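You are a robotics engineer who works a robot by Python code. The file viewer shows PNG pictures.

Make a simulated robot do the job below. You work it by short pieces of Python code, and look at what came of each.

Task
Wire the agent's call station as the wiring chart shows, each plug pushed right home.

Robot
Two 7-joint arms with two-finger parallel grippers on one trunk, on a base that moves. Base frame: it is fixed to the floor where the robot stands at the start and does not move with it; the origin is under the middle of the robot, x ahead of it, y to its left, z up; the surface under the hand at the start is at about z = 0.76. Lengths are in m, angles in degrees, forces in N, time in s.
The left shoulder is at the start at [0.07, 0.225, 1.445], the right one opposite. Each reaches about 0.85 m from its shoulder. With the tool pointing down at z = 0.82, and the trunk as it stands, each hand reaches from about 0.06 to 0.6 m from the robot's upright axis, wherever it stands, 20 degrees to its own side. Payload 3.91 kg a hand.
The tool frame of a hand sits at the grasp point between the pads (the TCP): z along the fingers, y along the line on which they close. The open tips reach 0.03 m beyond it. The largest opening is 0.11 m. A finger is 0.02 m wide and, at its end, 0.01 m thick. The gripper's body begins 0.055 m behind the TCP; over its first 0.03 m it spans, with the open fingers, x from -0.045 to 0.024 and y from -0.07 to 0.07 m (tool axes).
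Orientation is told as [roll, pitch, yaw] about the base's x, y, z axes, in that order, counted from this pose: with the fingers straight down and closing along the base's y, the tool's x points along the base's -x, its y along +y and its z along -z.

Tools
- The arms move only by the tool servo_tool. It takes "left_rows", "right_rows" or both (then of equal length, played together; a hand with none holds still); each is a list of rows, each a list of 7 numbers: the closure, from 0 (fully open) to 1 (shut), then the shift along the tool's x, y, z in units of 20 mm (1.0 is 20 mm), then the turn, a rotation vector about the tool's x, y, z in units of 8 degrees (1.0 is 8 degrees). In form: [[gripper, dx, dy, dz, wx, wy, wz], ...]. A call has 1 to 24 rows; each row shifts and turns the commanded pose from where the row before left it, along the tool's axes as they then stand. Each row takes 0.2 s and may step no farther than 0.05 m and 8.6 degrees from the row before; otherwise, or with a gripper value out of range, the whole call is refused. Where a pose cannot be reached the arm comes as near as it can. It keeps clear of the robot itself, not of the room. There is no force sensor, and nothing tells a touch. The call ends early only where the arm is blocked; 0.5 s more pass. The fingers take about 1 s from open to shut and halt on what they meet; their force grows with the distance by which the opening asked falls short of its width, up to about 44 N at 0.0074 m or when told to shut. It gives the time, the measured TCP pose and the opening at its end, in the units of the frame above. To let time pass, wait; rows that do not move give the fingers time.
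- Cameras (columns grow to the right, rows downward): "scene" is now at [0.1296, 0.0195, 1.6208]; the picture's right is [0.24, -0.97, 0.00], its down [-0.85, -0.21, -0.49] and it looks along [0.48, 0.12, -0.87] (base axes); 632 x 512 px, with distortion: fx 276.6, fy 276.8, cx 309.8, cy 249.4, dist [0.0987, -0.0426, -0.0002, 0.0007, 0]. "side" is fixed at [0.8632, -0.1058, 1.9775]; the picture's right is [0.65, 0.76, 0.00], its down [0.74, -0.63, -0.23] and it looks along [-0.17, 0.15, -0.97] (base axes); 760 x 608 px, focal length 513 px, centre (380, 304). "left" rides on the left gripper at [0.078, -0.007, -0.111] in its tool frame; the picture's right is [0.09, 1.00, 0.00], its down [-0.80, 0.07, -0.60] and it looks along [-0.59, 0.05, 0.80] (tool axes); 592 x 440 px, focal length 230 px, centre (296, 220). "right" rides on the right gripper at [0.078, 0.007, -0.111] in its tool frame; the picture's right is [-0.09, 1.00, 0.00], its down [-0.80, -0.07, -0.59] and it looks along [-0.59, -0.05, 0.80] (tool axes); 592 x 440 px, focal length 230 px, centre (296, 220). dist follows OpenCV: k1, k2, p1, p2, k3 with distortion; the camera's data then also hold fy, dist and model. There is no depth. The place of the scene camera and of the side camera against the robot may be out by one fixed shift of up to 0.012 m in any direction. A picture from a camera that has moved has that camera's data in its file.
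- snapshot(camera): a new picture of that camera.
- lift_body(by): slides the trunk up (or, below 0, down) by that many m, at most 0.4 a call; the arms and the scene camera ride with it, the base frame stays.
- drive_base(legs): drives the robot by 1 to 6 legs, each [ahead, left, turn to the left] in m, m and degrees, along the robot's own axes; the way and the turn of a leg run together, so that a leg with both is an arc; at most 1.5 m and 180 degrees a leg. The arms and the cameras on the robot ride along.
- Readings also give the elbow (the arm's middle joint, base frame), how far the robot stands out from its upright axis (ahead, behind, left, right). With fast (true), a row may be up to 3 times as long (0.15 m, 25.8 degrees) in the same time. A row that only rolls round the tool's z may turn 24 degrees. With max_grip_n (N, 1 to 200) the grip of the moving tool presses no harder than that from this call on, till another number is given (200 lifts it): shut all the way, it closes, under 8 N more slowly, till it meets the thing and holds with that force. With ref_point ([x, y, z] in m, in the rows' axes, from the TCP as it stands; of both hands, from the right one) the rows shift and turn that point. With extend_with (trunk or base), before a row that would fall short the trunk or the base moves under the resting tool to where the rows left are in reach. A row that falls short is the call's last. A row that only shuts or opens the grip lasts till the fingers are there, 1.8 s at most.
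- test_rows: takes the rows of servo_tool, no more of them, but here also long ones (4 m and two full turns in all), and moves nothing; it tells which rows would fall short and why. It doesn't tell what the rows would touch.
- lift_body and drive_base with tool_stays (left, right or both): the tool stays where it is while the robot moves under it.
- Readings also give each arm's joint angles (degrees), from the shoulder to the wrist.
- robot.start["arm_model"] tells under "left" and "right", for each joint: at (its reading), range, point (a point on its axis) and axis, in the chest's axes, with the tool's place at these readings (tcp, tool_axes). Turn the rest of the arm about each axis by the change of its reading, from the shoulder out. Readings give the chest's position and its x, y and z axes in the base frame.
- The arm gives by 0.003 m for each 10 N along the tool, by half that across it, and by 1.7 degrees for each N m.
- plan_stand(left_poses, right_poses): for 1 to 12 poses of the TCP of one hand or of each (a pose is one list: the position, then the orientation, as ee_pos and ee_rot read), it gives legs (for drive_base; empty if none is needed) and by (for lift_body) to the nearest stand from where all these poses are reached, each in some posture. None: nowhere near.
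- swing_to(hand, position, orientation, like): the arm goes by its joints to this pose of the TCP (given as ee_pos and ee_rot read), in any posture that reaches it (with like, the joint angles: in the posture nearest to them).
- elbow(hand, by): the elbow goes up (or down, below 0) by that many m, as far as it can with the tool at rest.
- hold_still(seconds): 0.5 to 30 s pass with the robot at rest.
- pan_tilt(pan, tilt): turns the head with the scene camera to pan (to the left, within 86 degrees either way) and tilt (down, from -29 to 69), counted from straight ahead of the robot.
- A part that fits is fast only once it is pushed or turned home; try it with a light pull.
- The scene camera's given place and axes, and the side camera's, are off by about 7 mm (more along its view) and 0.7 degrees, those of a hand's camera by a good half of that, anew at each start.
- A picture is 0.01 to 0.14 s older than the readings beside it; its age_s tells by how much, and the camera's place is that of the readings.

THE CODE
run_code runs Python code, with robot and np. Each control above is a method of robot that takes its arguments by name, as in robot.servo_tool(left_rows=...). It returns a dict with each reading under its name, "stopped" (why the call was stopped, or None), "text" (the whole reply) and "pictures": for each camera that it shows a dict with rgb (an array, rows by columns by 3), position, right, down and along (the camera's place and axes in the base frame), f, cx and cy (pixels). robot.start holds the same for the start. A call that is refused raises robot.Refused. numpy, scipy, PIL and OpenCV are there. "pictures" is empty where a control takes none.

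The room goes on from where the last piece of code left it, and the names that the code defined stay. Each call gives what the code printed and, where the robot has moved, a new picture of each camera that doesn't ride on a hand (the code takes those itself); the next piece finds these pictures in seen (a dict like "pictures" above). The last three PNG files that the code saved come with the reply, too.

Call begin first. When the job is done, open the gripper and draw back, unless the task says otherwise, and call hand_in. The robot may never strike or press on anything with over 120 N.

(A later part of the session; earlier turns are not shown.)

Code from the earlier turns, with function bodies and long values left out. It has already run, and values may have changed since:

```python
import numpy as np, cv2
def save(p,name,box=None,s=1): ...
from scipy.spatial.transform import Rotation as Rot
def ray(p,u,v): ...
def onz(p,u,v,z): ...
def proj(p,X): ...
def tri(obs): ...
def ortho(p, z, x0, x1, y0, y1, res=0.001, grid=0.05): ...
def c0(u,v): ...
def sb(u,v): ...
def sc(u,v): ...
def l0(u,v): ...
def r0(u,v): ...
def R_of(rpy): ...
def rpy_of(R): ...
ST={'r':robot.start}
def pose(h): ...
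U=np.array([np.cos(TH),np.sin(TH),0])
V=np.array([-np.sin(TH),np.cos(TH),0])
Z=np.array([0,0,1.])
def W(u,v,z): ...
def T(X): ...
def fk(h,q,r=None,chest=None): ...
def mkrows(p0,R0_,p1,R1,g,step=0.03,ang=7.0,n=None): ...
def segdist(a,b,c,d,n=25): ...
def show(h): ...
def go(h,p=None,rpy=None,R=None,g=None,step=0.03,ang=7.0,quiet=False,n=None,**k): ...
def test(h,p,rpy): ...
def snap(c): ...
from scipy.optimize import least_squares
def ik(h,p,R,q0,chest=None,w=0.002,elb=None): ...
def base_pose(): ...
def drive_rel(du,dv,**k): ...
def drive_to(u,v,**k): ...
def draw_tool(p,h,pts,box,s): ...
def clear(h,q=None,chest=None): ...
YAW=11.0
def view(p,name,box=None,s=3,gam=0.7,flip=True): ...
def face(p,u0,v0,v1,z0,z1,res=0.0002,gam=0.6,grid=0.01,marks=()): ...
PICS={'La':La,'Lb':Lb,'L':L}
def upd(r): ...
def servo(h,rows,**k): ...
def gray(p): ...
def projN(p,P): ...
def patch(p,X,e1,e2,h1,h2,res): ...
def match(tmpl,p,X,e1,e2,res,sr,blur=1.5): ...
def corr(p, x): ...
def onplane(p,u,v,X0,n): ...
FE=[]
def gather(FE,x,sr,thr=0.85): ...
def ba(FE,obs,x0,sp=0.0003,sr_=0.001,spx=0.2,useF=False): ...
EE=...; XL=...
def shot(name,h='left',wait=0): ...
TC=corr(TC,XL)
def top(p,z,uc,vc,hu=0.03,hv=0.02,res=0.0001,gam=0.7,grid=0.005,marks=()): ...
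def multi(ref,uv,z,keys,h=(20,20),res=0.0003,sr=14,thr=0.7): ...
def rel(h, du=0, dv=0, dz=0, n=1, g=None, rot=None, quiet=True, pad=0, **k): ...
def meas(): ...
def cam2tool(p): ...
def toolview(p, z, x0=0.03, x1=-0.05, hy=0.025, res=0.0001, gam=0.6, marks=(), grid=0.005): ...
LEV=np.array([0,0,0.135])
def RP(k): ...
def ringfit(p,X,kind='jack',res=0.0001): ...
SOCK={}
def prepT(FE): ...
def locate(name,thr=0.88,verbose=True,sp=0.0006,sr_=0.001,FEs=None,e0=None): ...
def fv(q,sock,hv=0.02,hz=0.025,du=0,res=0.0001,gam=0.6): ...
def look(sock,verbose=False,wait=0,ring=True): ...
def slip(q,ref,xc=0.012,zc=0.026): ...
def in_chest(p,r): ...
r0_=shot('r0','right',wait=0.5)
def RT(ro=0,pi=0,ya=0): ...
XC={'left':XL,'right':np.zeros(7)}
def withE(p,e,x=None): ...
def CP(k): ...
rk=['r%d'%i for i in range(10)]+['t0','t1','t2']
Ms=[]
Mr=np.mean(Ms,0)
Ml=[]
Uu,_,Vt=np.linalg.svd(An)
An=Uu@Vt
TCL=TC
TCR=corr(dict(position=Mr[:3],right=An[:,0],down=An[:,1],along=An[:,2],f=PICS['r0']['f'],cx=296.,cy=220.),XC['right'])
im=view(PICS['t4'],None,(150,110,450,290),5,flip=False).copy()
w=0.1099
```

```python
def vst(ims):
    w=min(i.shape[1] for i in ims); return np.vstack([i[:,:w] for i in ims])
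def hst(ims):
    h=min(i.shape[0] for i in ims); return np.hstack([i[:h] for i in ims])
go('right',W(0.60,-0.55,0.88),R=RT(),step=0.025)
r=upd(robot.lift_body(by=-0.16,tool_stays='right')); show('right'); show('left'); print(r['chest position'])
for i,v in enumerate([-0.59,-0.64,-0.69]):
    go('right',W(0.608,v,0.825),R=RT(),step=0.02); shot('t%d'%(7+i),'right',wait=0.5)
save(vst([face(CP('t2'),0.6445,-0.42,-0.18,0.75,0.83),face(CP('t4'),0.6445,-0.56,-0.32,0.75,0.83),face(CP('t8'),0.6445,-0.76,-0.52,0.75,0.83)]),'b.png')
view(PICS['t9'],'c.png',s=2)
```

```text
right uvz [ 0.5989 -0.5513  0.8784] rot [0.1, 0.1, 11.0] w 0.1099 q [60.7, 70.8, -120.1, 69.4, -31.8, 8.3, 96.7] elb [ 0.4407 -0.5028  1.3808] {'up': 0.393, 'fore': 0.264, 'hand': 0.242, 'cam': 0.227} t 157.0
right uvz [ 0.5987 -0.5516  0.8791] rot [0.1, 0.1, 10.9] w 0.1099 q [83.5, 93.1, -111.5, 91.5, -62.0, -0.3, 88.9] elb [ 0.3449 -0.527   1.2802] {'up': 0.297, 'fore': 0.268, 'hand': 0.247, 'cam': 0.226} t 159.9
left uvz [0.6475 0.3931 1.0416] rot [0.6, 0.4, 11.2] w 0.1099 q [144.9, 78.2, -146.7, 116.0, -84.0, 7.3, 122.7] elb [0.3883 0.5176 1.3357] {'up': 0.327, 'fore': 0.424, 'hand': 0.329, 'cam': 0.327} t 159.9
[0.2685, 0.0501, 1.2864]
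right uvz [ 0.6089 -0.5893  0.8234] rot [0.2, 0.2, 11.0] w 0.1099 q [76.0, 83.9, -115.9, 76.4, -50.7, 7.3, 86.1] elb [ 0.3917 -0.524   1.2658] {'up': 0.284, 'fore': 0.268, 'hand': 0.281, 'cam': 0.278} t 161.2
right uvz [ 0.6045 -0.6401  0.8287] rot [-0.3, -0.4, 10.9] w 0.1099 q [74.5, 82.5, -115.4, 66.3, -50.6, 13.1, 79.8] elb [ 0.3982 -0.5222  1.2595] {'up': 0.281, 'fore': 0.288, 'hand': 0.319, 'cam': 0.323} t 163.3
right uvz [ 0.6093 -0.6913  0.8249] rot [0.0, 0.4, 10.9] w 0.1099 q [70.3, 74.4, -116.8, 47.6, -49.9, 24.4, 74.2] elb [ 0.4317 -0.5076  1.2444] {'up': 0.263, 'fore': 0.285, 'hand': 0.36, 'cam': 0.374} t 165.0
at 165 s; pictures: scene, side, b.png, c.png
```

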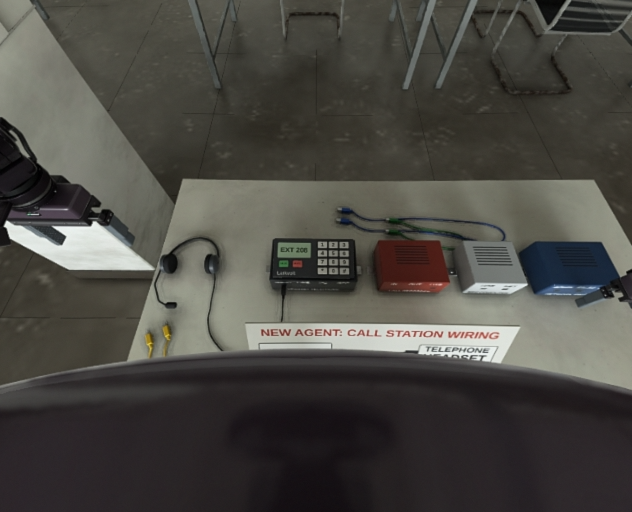

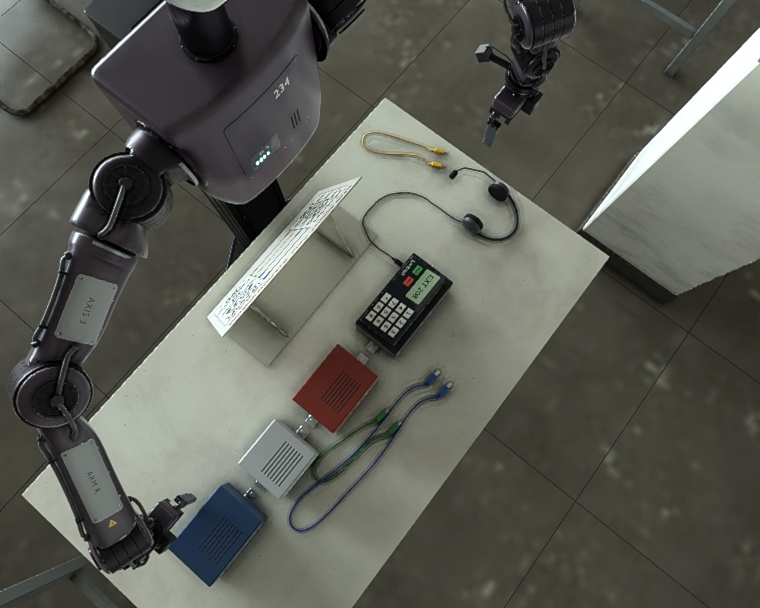

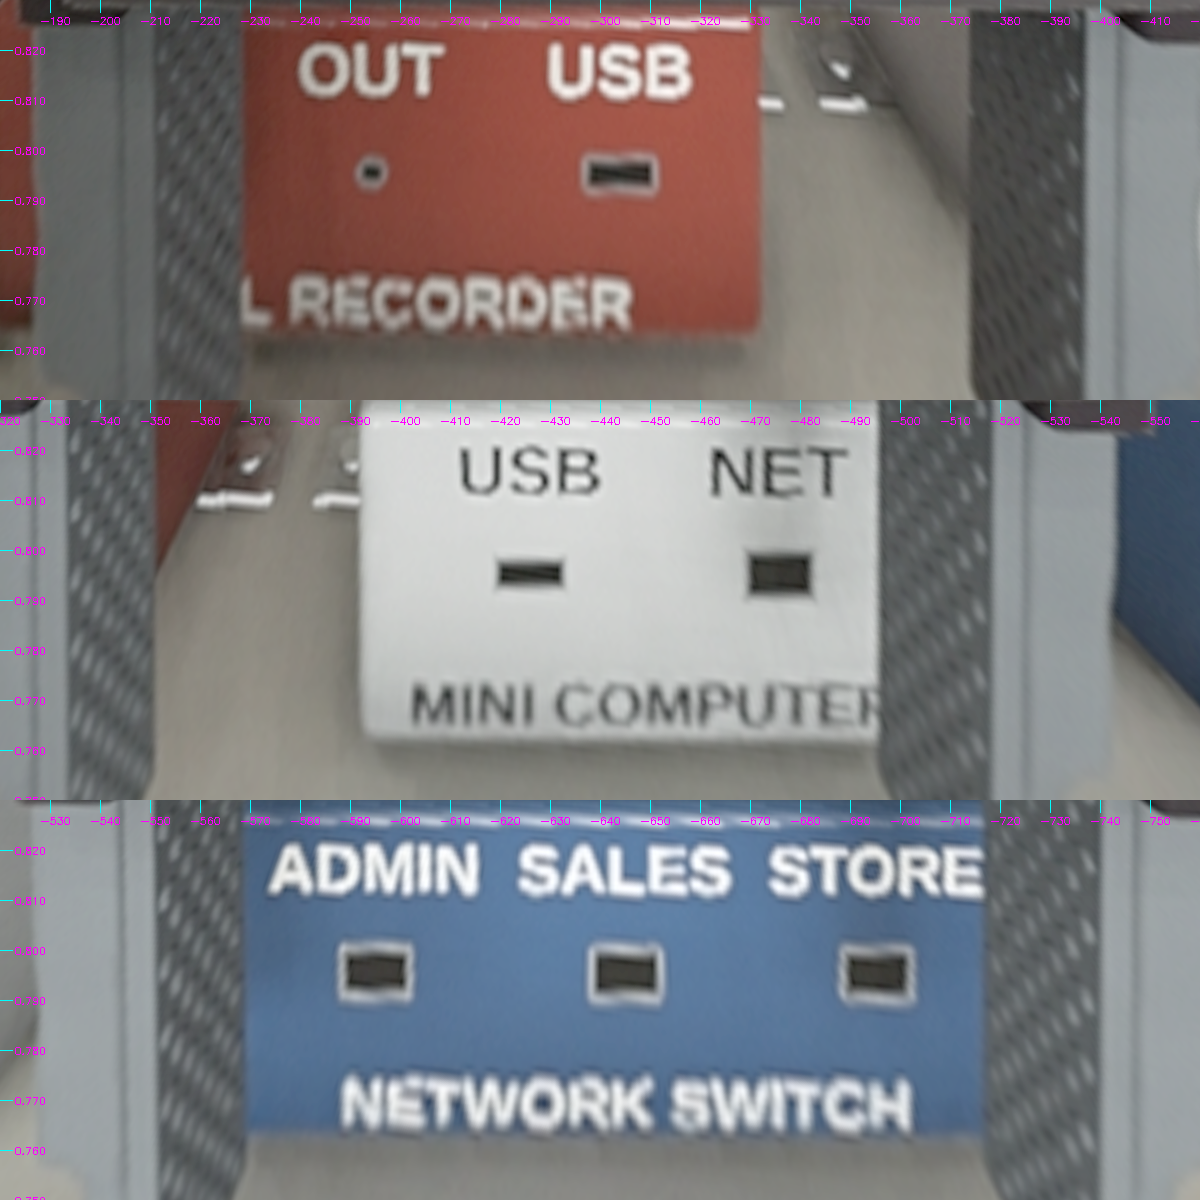

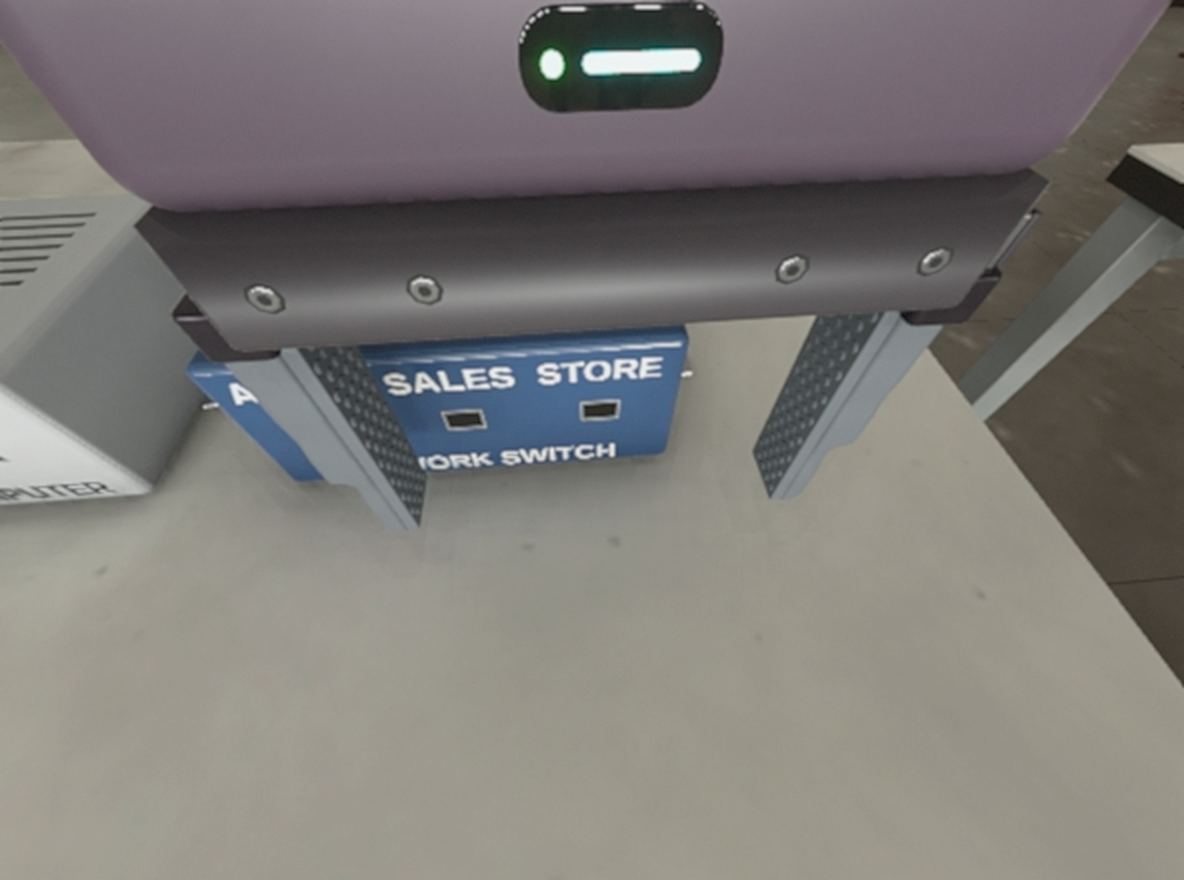

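```python
NF=[]
def addf(ref,v,z,h,box): 
    X=W(0.6448,v,z); NF.append(dict(ref=ref,uv=proj(CP(ref),X),X=X,e1=V,e2=Z,h=h,res=0.00025,box=box))
for v,z,h in [(-0.254,0.7955,(24,24)),(-0.304,0.7955,(40,26)),(-0.254,0.8155,(56,26)),(-0.304,0.8155,(56,26)),(-0.248,0.7695,(40,24)),(-0.270,0.7695,(40,24)),(-0.295,0.7695,(44,24))]: addf('t2',v,z,h,0)
for v,z,h in [(-0.204,0.7955,(24,24)),(-0.204,0.8155,(32,26)),(-0.215,0.7695,(44,24))]: addf('t1',v,z,h,0)
for v,z,h in [(-0.426,0.7955,(40,24)),(-0.476,0.7955,(40,30)),(-0.426,0.8155,(60,26)),(-0.476,0.8155,(60,26)),(-0.413,0.769,(44,22)),(-0.441,0.769,(44,22)),(-0.462,0.769,(40,22)),(-0.482,0.769,(40,22))]: addf('t4',v,z,h,1)
for v,z,h in [(-0.595,0.7955,(40,32)),(-0.645,0.7955,(40,32)),(-0.695,0.7955,(40,32)),(-0.584,0.816,(40,26)),(-0.606,0.816,(40,26)),(-0.635,0.816,(40,26)),(-0.656,0.816,(40,26)),(-0.684,0.816,(40,26)),(-0.704,0.816,(36,26)),(-0.598,0.7695,(40,24)),(-0.62,0.7695,(40,24)),(-0.645,0.7695,(40,24)),(-0.67,0.7695,(40,24)),(-0.692,0.7695,(40,24))]: addf('t8',v,z,h,2)
tk=['r9']+['t%d'%i for i in range(10)]
for f in NF: f['T']=patch(CP(f['ref']),f['X'],V,Z,*f['h'],f['res'])[0]
ob=[]
for i,k in enumerate(tk):
    for j,f in enumerate(NF):
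        if abs(T(f['X'])[1]-T(PICS[k]['position'])[1])>0.2: continue
        uv,s=match(f['T'],CP(k),f['X'],V,Z,f['res'],16,blur=2.5)
        if s>0.9: ob.append((i,j,uv))
I=np.array([o[0] for o in ob]); J=np.array([o[1] for o in ob]); UV=np.array([o[2] for o in ob]); BX=np.array([f['box'] for f in NF]); VC=np.array([-0.255,-0.45,-0.645])
VZ0=np.array([T(f['X'])[1:] for f in NF])
def unpack(z):
    a=z[:3];b=z[3]; vz=z[4:4+2*len(NF)].reshape(-1,2); E=z[4+2*len(NF):].reshape(-1,6)
    X=(a[BX]+b*(vz[:,0]-VC[BX]))[:,None]*U+vz[:,:1]*V+vz[:,1:]*Z
    return X,E
def res(z):
    X,E=unpack(z); out=np.zeros_like(UV)
    for i,k in enumerate(tk):
        m=I==i
        if m.any(): out[m]=np.stack(projN(withE(PICS[k],E[i]),X[J[m]]),1)
    return np.r_[(out-UV).ravel()/0.1,(E[:,:3]/0.0005).ravel(),(E[:,3:]/0.0008).ravel(),z[3]/0.01,np.diff(z[:3])/0.001]
s=least_squares(res,np.r_[[0.6448]*3,0,VZ0.ravel(),np.zeros(6*len(tk))],loss='soft_l1',x_scale=1e-3,max_nfev=40)
r=res(s.x)[:2*len(ob)]*0.1; print(len(ob),np.bincount(I),np.sqrt((r**2).mean()),s.x[:4],np.sqrt(np.diag(np.linalg.inv(s.jac.T@s.jac)))[:4])
X,E=unpack(s.x)
for f,x in zip(NF,X): f['X']=x
for k,e in zip(tk,E):
    if k not in('r9',): EE[k]=e
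prepT(NF)
UF=s.x[:3]
def holefit(p,X,hw,hh,res=0.0001):
    a=np.arange(-int(hw/res)-25,int(hw/res)+26)*res; b=np.arange(-int(hh/res)-25,int(hh/res)+26)*res; A,B=np.meshgrid(a,b)
    t=1.0*(np.maximum(abs(A)-hw,abs(B)-hh)>0)
    uv,s=match(t.astype(np.float32),p,X,V,Z,res,25,blur=4)
    return (None,0) if uv is None else (onplane(p,*uv,X,U),s)
for nm,j,hw,hh,keys in [('RUSB',1,0.0062,0.0024,['t1','t2','t3']),('CUSB',10,0.0064,0.0025,['t3','t4','t5']),('SALES',19,0.006,0.0042,['t7','t8','t9'])]:
    out=[]
    for k in keys:
        x,sc_=holefit(RP(k),NF[j]['X'],hw,hh); print(nm,k,None if x is None else T(x),round(sc_,2))
        if sc_>0.6: out.append(x)
    SOCK[nm]=np.mean(out,0)
go('right',W(0.62,-0.62,0.90),R=RT(),step=0.025)
save(hst([face(RP(k),T(SOCK[n])[0],T(SOCK[n])[1]-0.012,T(SOCK[n])[1]+0.012,0.783,0.807,res=0.00006,gam=0.8,grid=0.002,marks=[T(SOCK[n])[1:]]) for n,k in [('RUSB','t2'),('CUSB','t4'),('SALES','t8'),('LINE','Lb')]]),'a.png')
```

```text
109 [ 2  1 10 12  4 14 16  9 13 19  9] 0.09682001756410896 [0.645  0.6445 0.6439 0.0037] [0.0003 0.0003 0.0003 0.001 ]
RUSB t1 [ 0.6448 -0.3047  0.7948] 0.83
RUSB t2 [ 0.6448 -0.3049  0.7948] 0.92
RUSB t3 [ 0.6448 -0.3048  0.7947] 0.86
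CUSB t3 [ 0.6446 -0.424   0.7946] 0.82
CUSB t4 [ 0.6446 -0.4248  0.7947] 0.98
CUSB t5 [ 0.6446 -0.4246  0.7947] 0.97
SALES t7 [ 0.6439 -0.6449  0.7946] 0.86
SALES t8 [ 0.6439 -0.6448  0.7946] 0.86
SALES t9 [ 0.6439 -0.6446  0.7946] 0.82
right uvz [ 0.6217 -0.6179  0.8998] rot [-0.3, -0.2, 11.0] w 0.1099 q [90.2, 89.1, -114.1, 75.9, -66.3, 5.5, 78.6] elb [ 0.3667 -0.5253  1.2762] {'up': 0.292, 'fore': 0.309, 'hand': 0.312, 'cam': 0.292} t 167.0
at 167 s; pictures: scene, side, a.png
```

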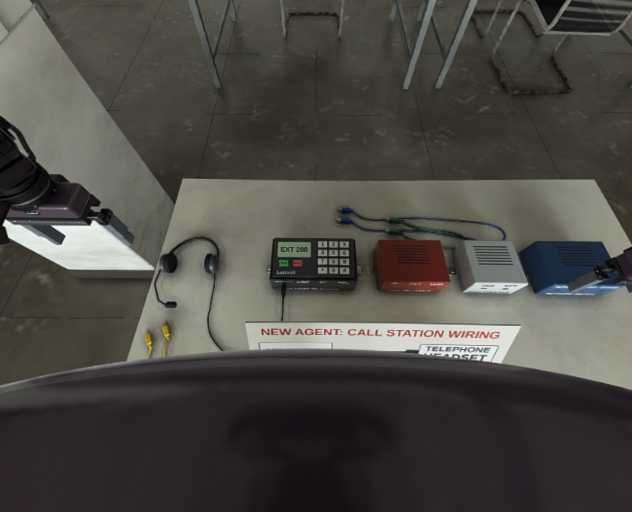

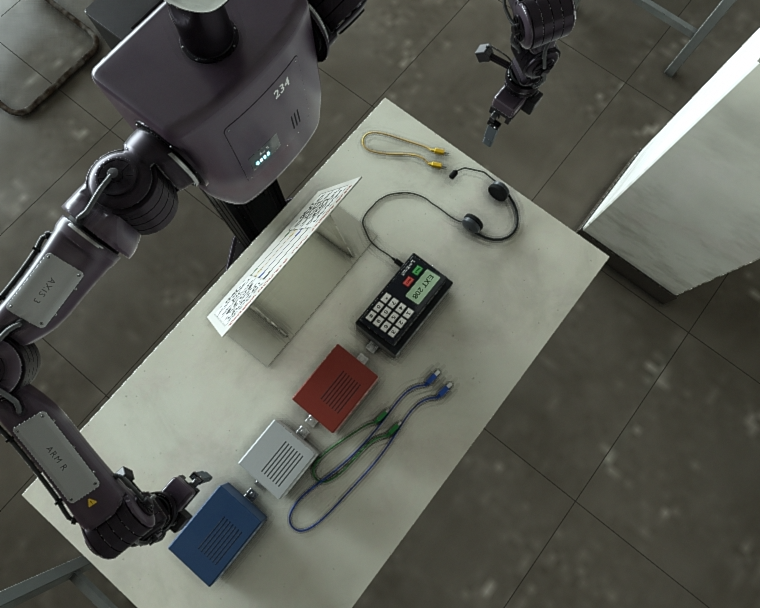

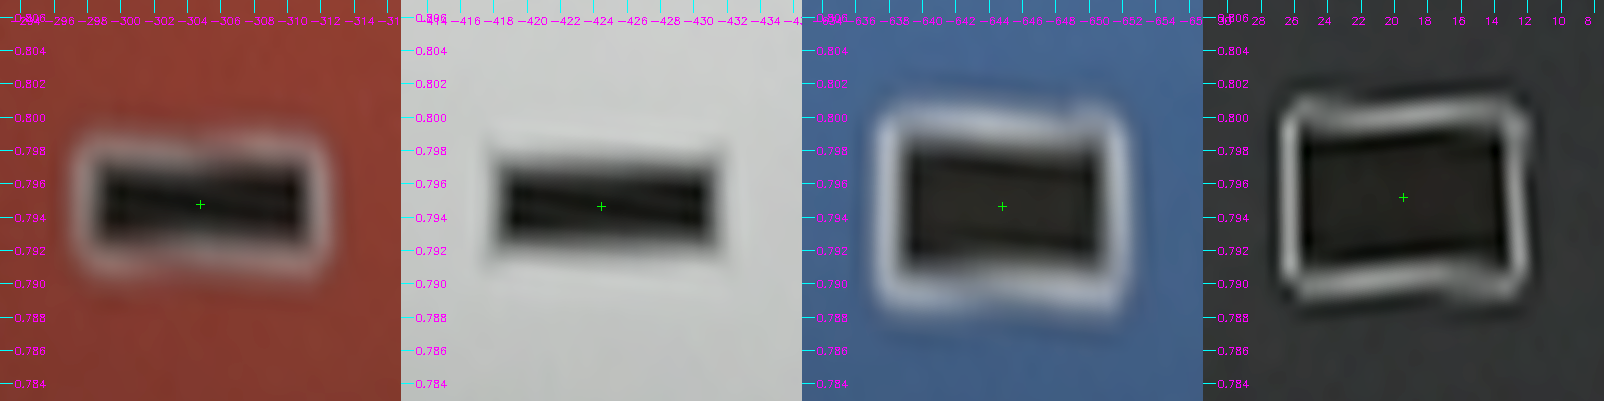

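```python
go('right',W(0.74,-0.45,0.95),R=RT(0,0,20),step=0.03)
go('right',W(0.83,-0.25,0.90),R=RT(0,0,79),step=0.03)
g0=shot('g0','right',wait=0.5); g0=CP('g0')
go('right',W(0.845,-0.23,0.85),R=RT(0,0,79),step=0.02); shot('g1','right',wait=0.5); g1=CP('g1')
view(g1,'a.png',(0,0,592,300),2.5,flip=False)
save(hst([top(g0,0.765,0.845,-0.245,0.04,0.04,gam=0.8),top(g1,0.765,0.845,-0.245,0.04,0.04,gam=0.8)]),'b.png')
test('right',W(0.90,-0.105,0.793),[0,0,90])
```

```text
right uvz [ 0.7369 -0.4531  0.9519] rot [0.2, -0.2, 31.1] w 0.1099 q [92.8, 71.0, -107.1, 85.8, -75.4, 2.1, 85.4] elb [ 0.4598 -0.5047  1.2878] {'up': 0.278, 'fore': 0.287, 'hand': 0.269, 'cam': 0.224} t 169.1
right uvz [ 0.8297 -0.2456  0.8997] rot [0.2, -0.1, 90.0] w 0.1099 q [89.9, 35.4, -114.3, 73.2, -66.4, 6.8, 50.9] elb [ 0.5973 -0.3813  1.2778] {'up': 0.252, 'fore': 0.272, 'hand': 0.33, 'cam': 0.316} t 171.4
right uvz [ 0.8456 -0.2321  0.851 ] rot [0.1, -0.2, 90.0] w 0.1099 q [83.5, 28.3, -115.0, 62.2, -62.1, 7.5, 48.7] elb [ 0.6151 -0.3507  1.2458] {'up': 0.232, 'fore': 0.248, 'hand': 0.344, 'cam': 0.335} t 173.6
every row is in reach
at 174 s; pictures: scene, side, a.png, b.png
```

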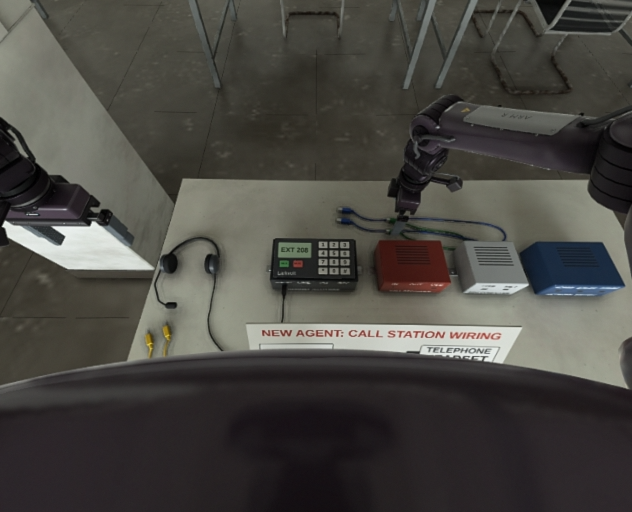

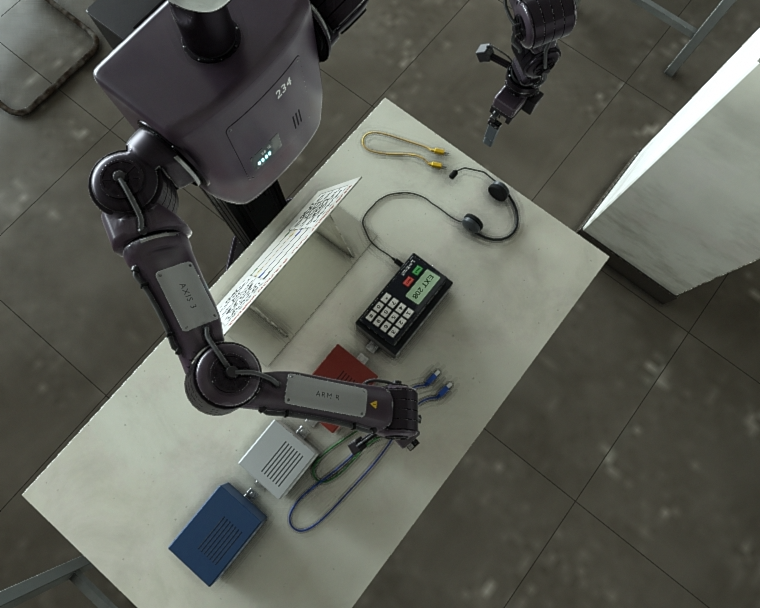

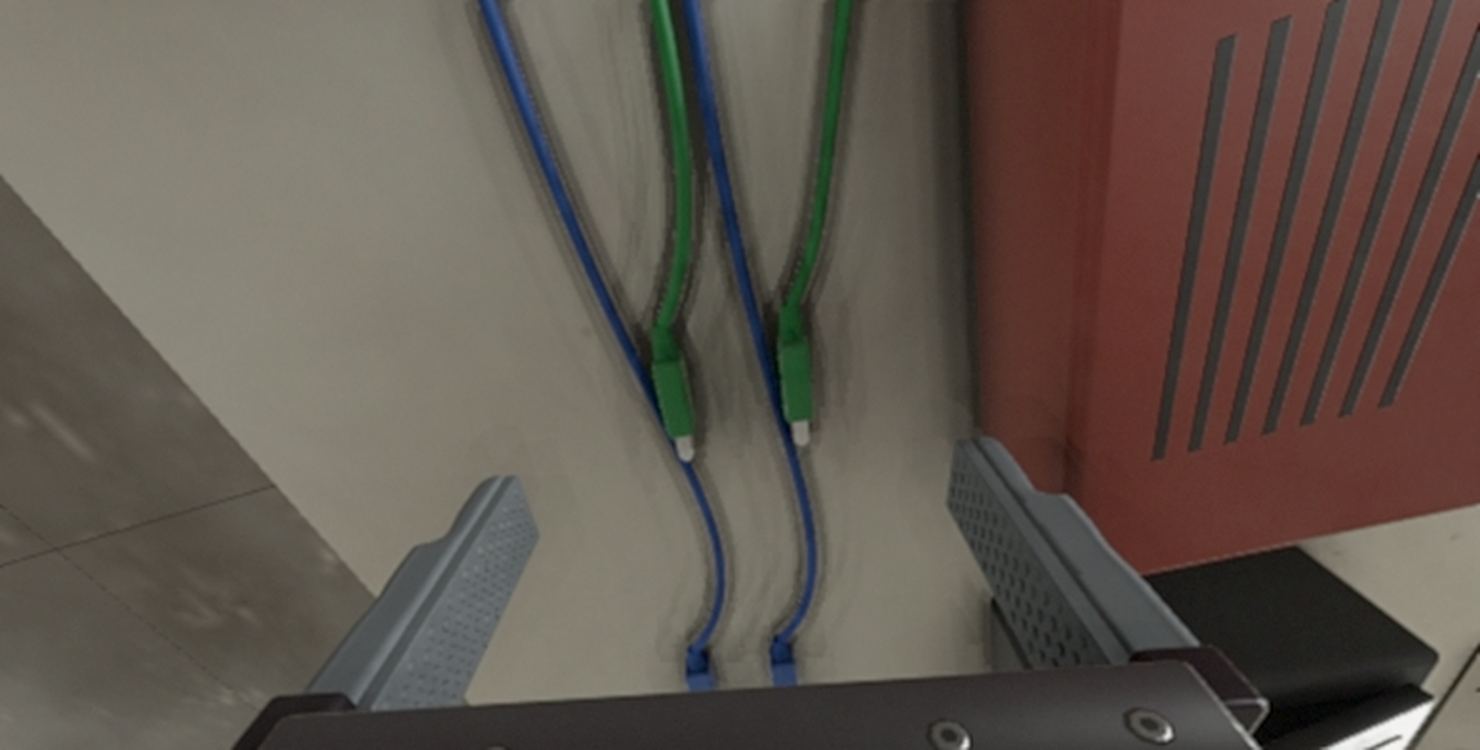

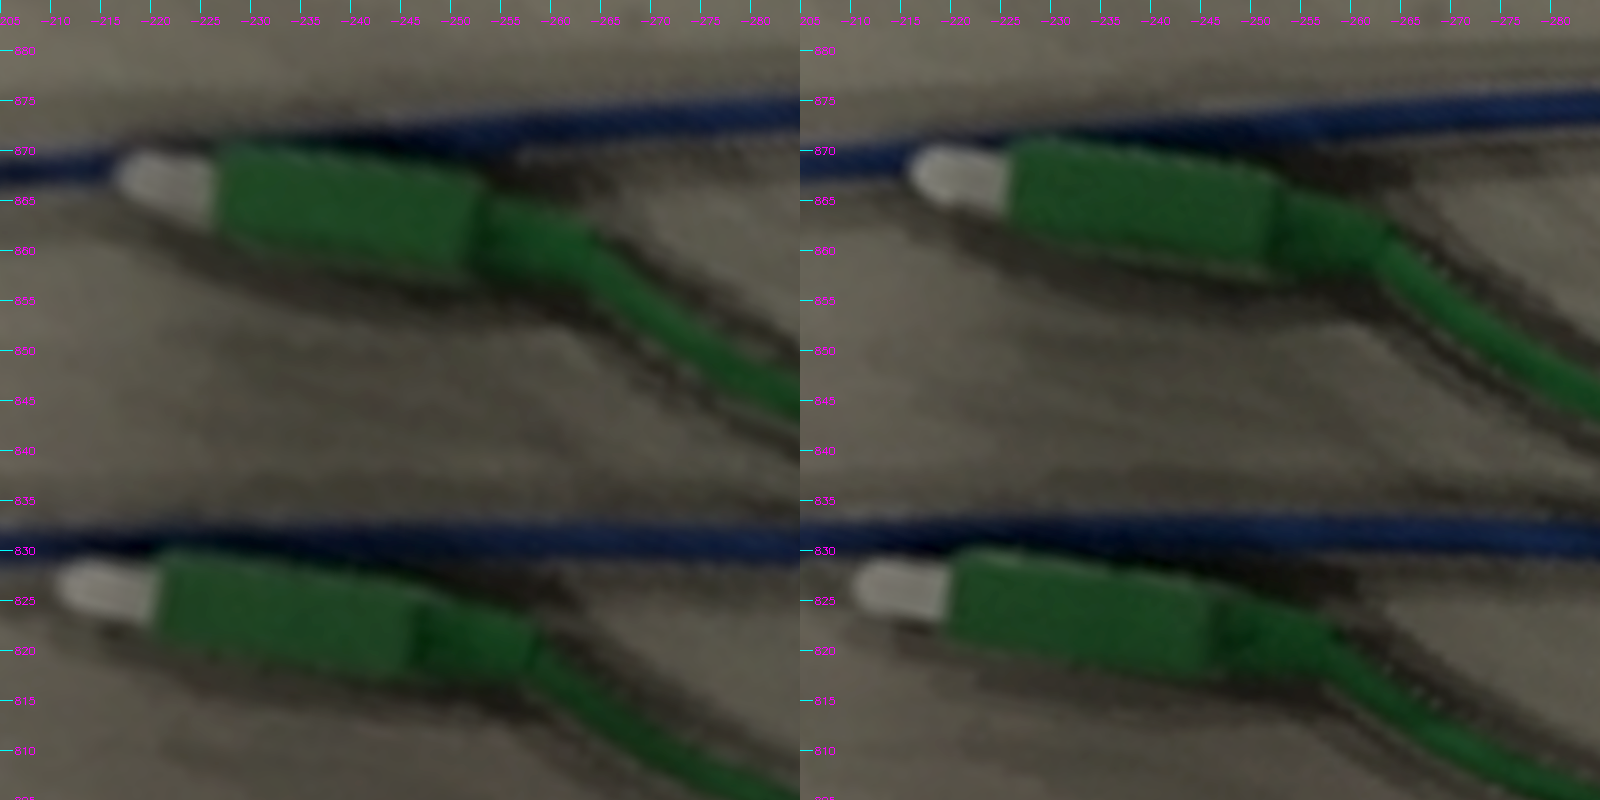

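```python
go('right',W(0.875,-0.095,0.835),R=RT(0,0,79),step=0.02); shot('g2','right',wait=0.5); g2=CP('g2')
view(g2,'a.png',(150,40,450,260),4.5,flip=False)
save(hst([top(g2,0.767,0.878,-0.10,0.04,0.04,gam=0.7),top(CP('b0'),0.767,0.878,-0.10,0.04,0.04,gam=0.7)]),'b.png')
save(hst([view(PICS['c4'],None,(40,0,160,100),8,flip=False),view(PICS['b0'],None,(280,130,360,230),8,flip=True)]),'c.png')
```

```text
right uvz [ 0.8737 -0.0931  0.8349] rot [0.0, 0.6, 90.0] w 0.1099 q [78.4, 1.4, -116.7, 36.4, -64.1, 13.5, 52.6] elb [ 0.6355 -0.213   1.2178] {'up': 0.217, 'fore': 0.235, 'hand': 0.367, 'cam': 0.366} t 176.2
at 177 s; pictures: scene, side, a.png, b.png, c.png
```

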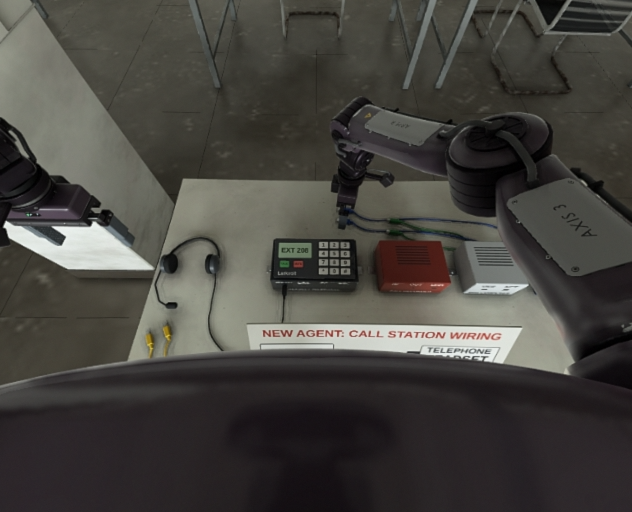

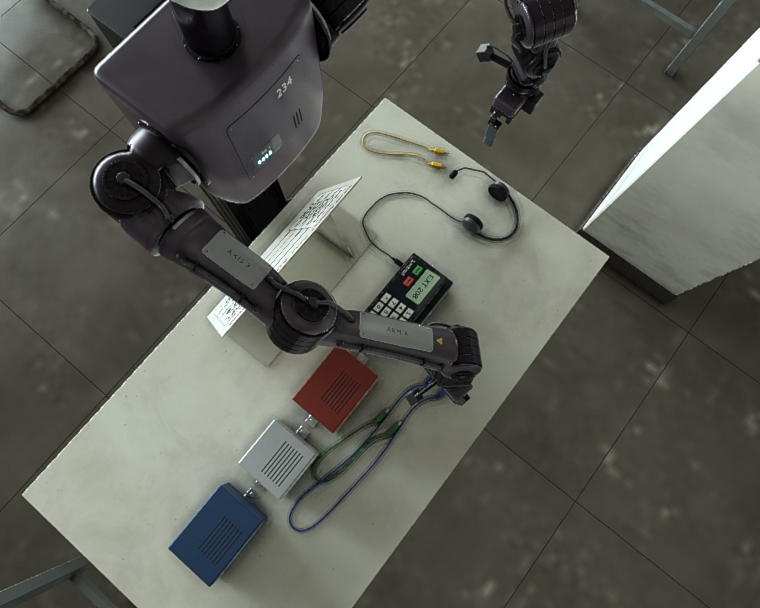

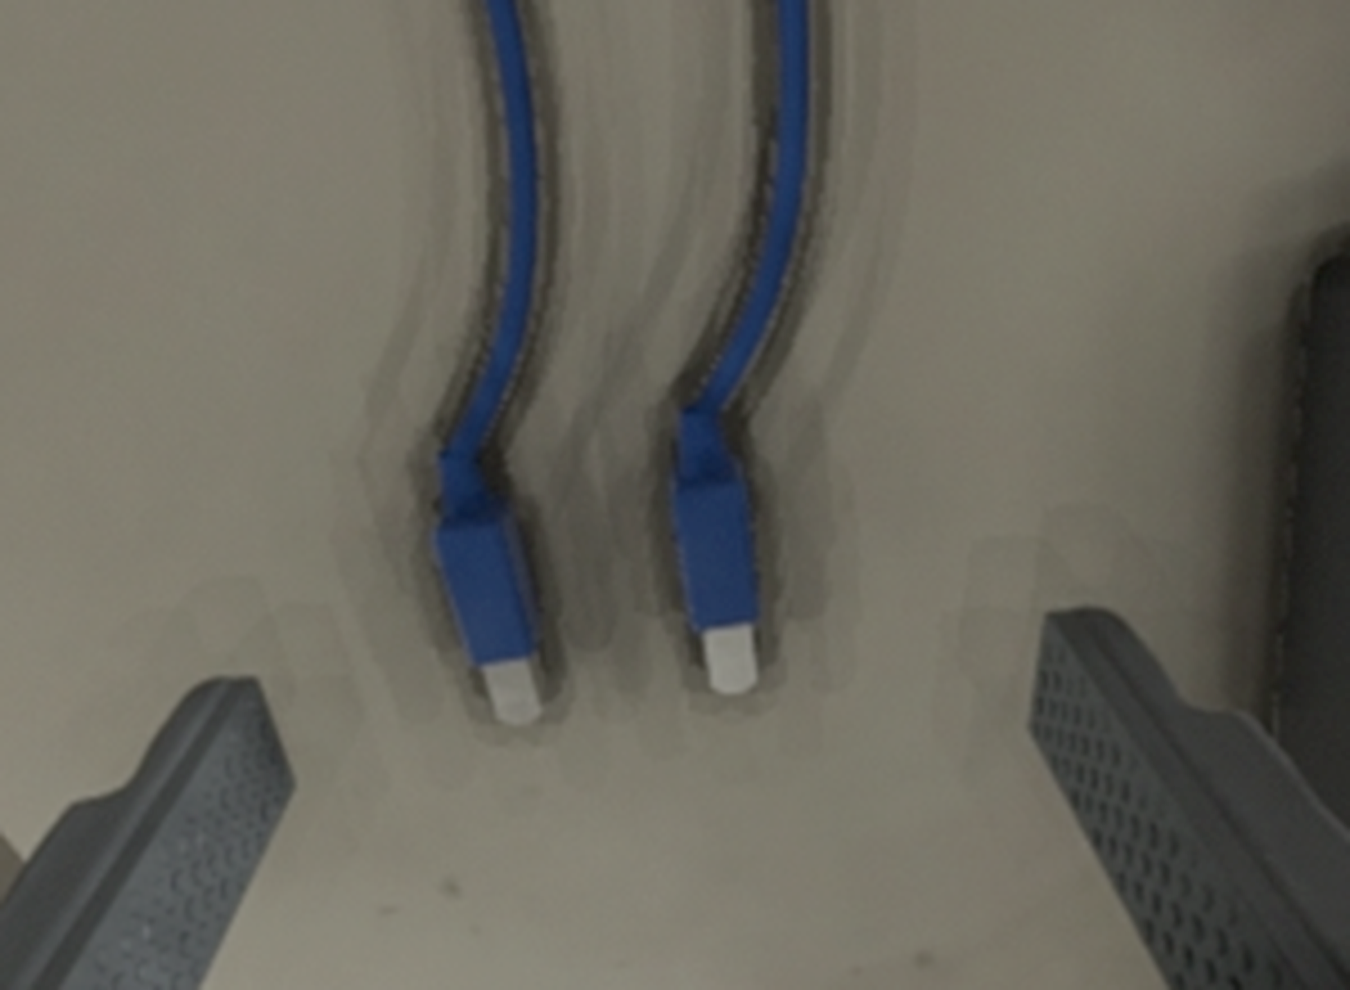

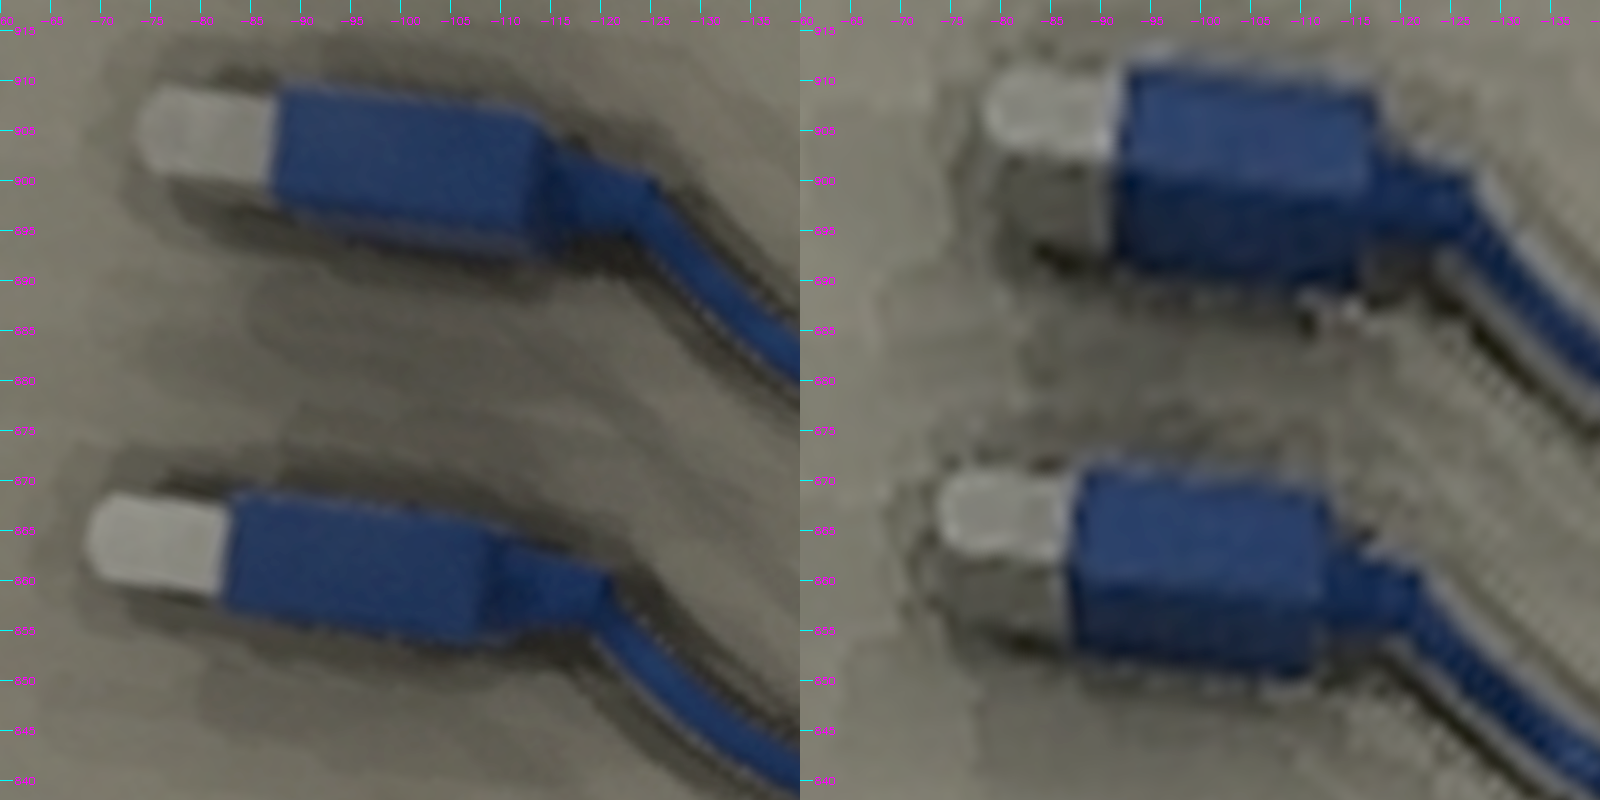

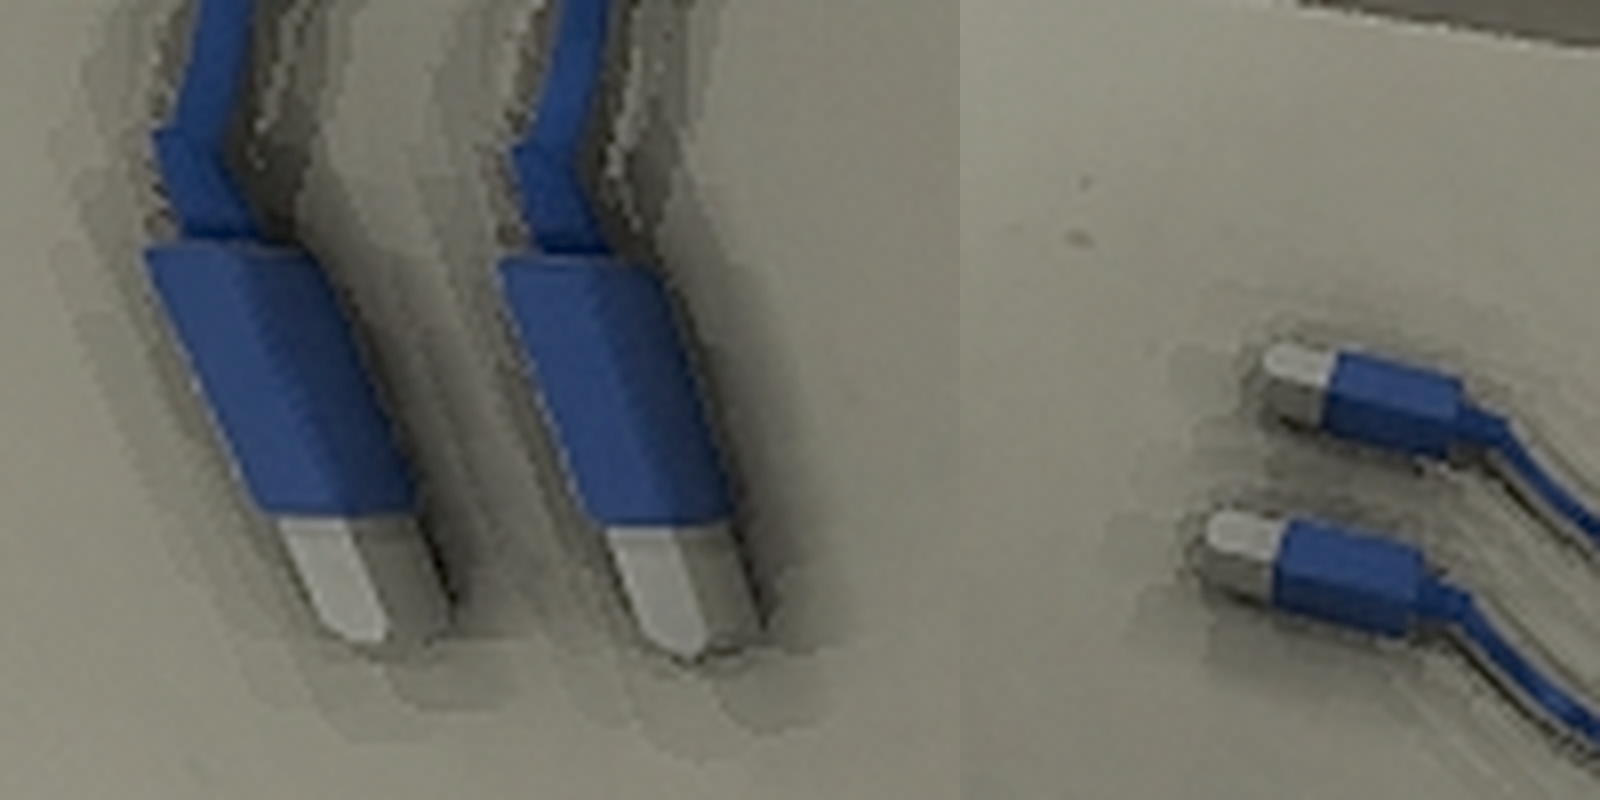

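```python
def boxpts(c,ax,w,h,x0,x1,roll=0):
    # c: centre of the body's front face; ax: heading in table frame (deg from u towards v); w across, h up
    a=np.cos(np.radians(ax))*U+np.sin(np.radians(ax))*V; s=np.cross(Z,a); up=Z
    Rr=Rot.from_rotvec(a*np.radians(roll)).as_matrix(); s=Rr@s; up=Rr@up
    return np.array([c+a*x+s*y*w/2+up*z*h/2 for x in (x0,x1) for y in (-1,1) for z in (-1,1)])
EDG=[(0,1),(0,2),(1,3),(2,3),(4,5),(4,6),(5,7),(6,7),(0,4),(1,5),(2,6),(3,7)]
def overlay(p,boxes,size=500,half=None,gam=0.7):
    P=np.vstack(boxes); u,v=projN(p,P); cu,cv=(u.min()+u.max())/2,(v.min()+v.max())/2
    half=half or max(np.ptp(u),np.ptp(v))*0.75; s=size/(2*half)
    M=np.array([[s,0,size/2-s*cu],[0,s,size/2-s*cv]])
    im=cv2.warpAffine(p['rgb'],M,(size,size),flags=cv2.INTER_CUBIC); im=np.clip((im/255.)**gam*255,0,255).astype(np.uint8).copy()
    for B in boxes:
        u,v=projN(p,B); q=np.stack([s*(u-cu)+size/2,s*(v-cv)+size/2],1)
        for i,j in EDG: cv2.line(im,tuple(np.round(q[i]).astype(int)),tuple(np.round(q[j]).astype(int)),(255,255,0),1,cv2.LINE_AA)
    return im
def colmask(p,col):
    a=p['rgb'].astype(np.float32)+1; R_,G_,B_=a[...,0],a[...,1],a[...,2]
    if col=='blue': return (B_-R_)
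    if col=='green': return (G_-R_)
    if col=='yellow': return (R_-B_)
shot_keys=['g2','b0','c4','c3']
def PP(k): return RP(k) if k in EE else CP(k)
c=W(0.8627,-0.0865,0.767)
bx=[boxpts(c,80.5,0.011,0.014,-0.025,0),boxpts(c,80.5,0.008,0.0117,0,0.014)]
save(hst([overlay(PP(k),bx,400) for k in shot_keys]),'a.png')
```

```text
at 177 s; pictures: a.png
```

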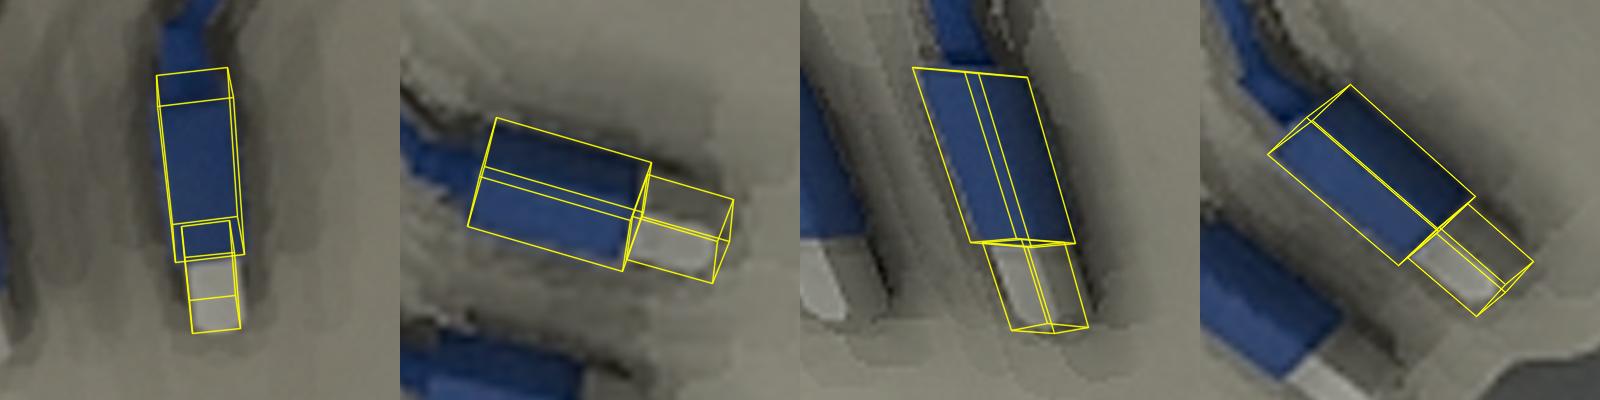

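```python
TCS={'left':TCL,'right':TCR}
def cam2tool(p):
    tc=TCS[p.get('hand','left')]
    B=np.array([p['right'],p['down'],p['along']]).T; A=np.array([tc['right'],tc['down'],tc['along']]).T
    R=B@A.T; return p['position']-R@tc['position'],R
def toolview(p,z,x0=0.03,x1=-0.05,hy=0.025,res=0.0001,gam=0.6,marks=(),grid=0.005):
    tc=TCS[p.get('hand','left')]
    xs=np.arange(x1,x0,res); ys=np.arange(hy,-hy,-res)
    Xs,Ys=np.meshgrid(xs,ys,indexing='ij')
    u,v=projN(tc,np.stack([Xs,Ys,np.full_like(Xs,z)],-1))
    im=cv2.remap(p['rgb'],u.astype(np.float32),v.astype(np.float32),cv2.INTER_CUBIC)
    im=np.ascontiguousarray(np.clip((im/255.)**gam*255,0,255).astype(np.uint8))
    for g in np.arange(np.ceil(x1/grid)*grid,x0,grid):
        r=int(round((g-x1)/res)); cv2.line(im,(0,r),(12,r),(0,255,255),1); cv2.putText(im,'%.0f'%(g*1000),(14,r+4),0,0.35,(255,0,255),1)
    for g in np.arange(np.ceil(-hy/grid)*grid,hy,grid):
        c=int(round((hy-g)/res)); cv2.line(im,(c,0),(c,12),(0,255,255),1); cv2.putText(im,'%.0f'%(g*1000),(c-10,24),0,0.35,(255,0,255),1)
    for mx,my in marks: cv2.drawMarker(im,(int(round((hy-my)/res)),int(round((mx-x1)/res))),(0,255,0),cv2.MARKER_CROSS,9,1)
    return im
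def shot(name,h='left',wait=0):
    if wait: upd(robot.hold_still(seconds=wait))
    p=snap(h); p['ee']=pose(h); p['w']=ST['r'][h+'_gripper_width']; p['hand']=h; PICS[name]=p; EE.pop(name,None); return CP(name)
def best(p):
    P,R=cam2tool(p); return (P+p['ee'][0])/2,R
def AX(ax): 
    a=np.cos(np.radians(ax))*U+np.sin(np.radians(ax))*V; return a,np.cross(Z,a)
def G(w): return 1-w/0.11
a,s_=AX(80.5); cB=c-a*0.0125
p1=cB+s_*0.007; p1[2]=0.815
go('right',p1,R=RT(0,0,80.5),g=G(0.03),step=0.01); rel('right',pad=3)
q=shot('g3','right'); P,R=best(q); print(T(P),T(p1))
p1[2]=0.798
go('right',p1,R=RT(0,0,80.5),step=0.005)
q=shot('g4','right',wait=0.5); P,R=best(q); print(T(P),T(p1))
save(hst([toolview(q,P[2]-0.774),toolview(q,0.03)]),'a.png')
```

```text
right uvz [ 0.8537 -0.0984  0.8161] rot [0.3, 0.0, 91.4] w 0.0356 q [77.2, 6.0, -115.2, 44.3, -62.0, 9.2, 53.6] elb [ 0.6324 -0.235   1.2113] {'up': 0.213, 'fore': 0.23, 'hand': 0.35, 'cam': 0.353} t 177.7
[ 0.8532 -0.0997  0.8161] [ 0.8537 -0.0977  0.815 ]
right uvz [ 0.8557 -0.0969  0.7965] rot [-0.1, 0.1, 91.5] w 0.0301 q [74.6, 3.6, -116.4, 39.4, -60.2, 9.8, 52.2] elb [ 0.6284 -0.2233  1.1964] {'up': 0.203, 'fore': 0.218, 'hand': 0.348, 'cam': 0.358} t 180.6
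[ 0.8551 -0.0972  0.7968] [ 0.8537 -0.0977  0.798 ]
at 181 s; pictures: scene, side, a.png
```

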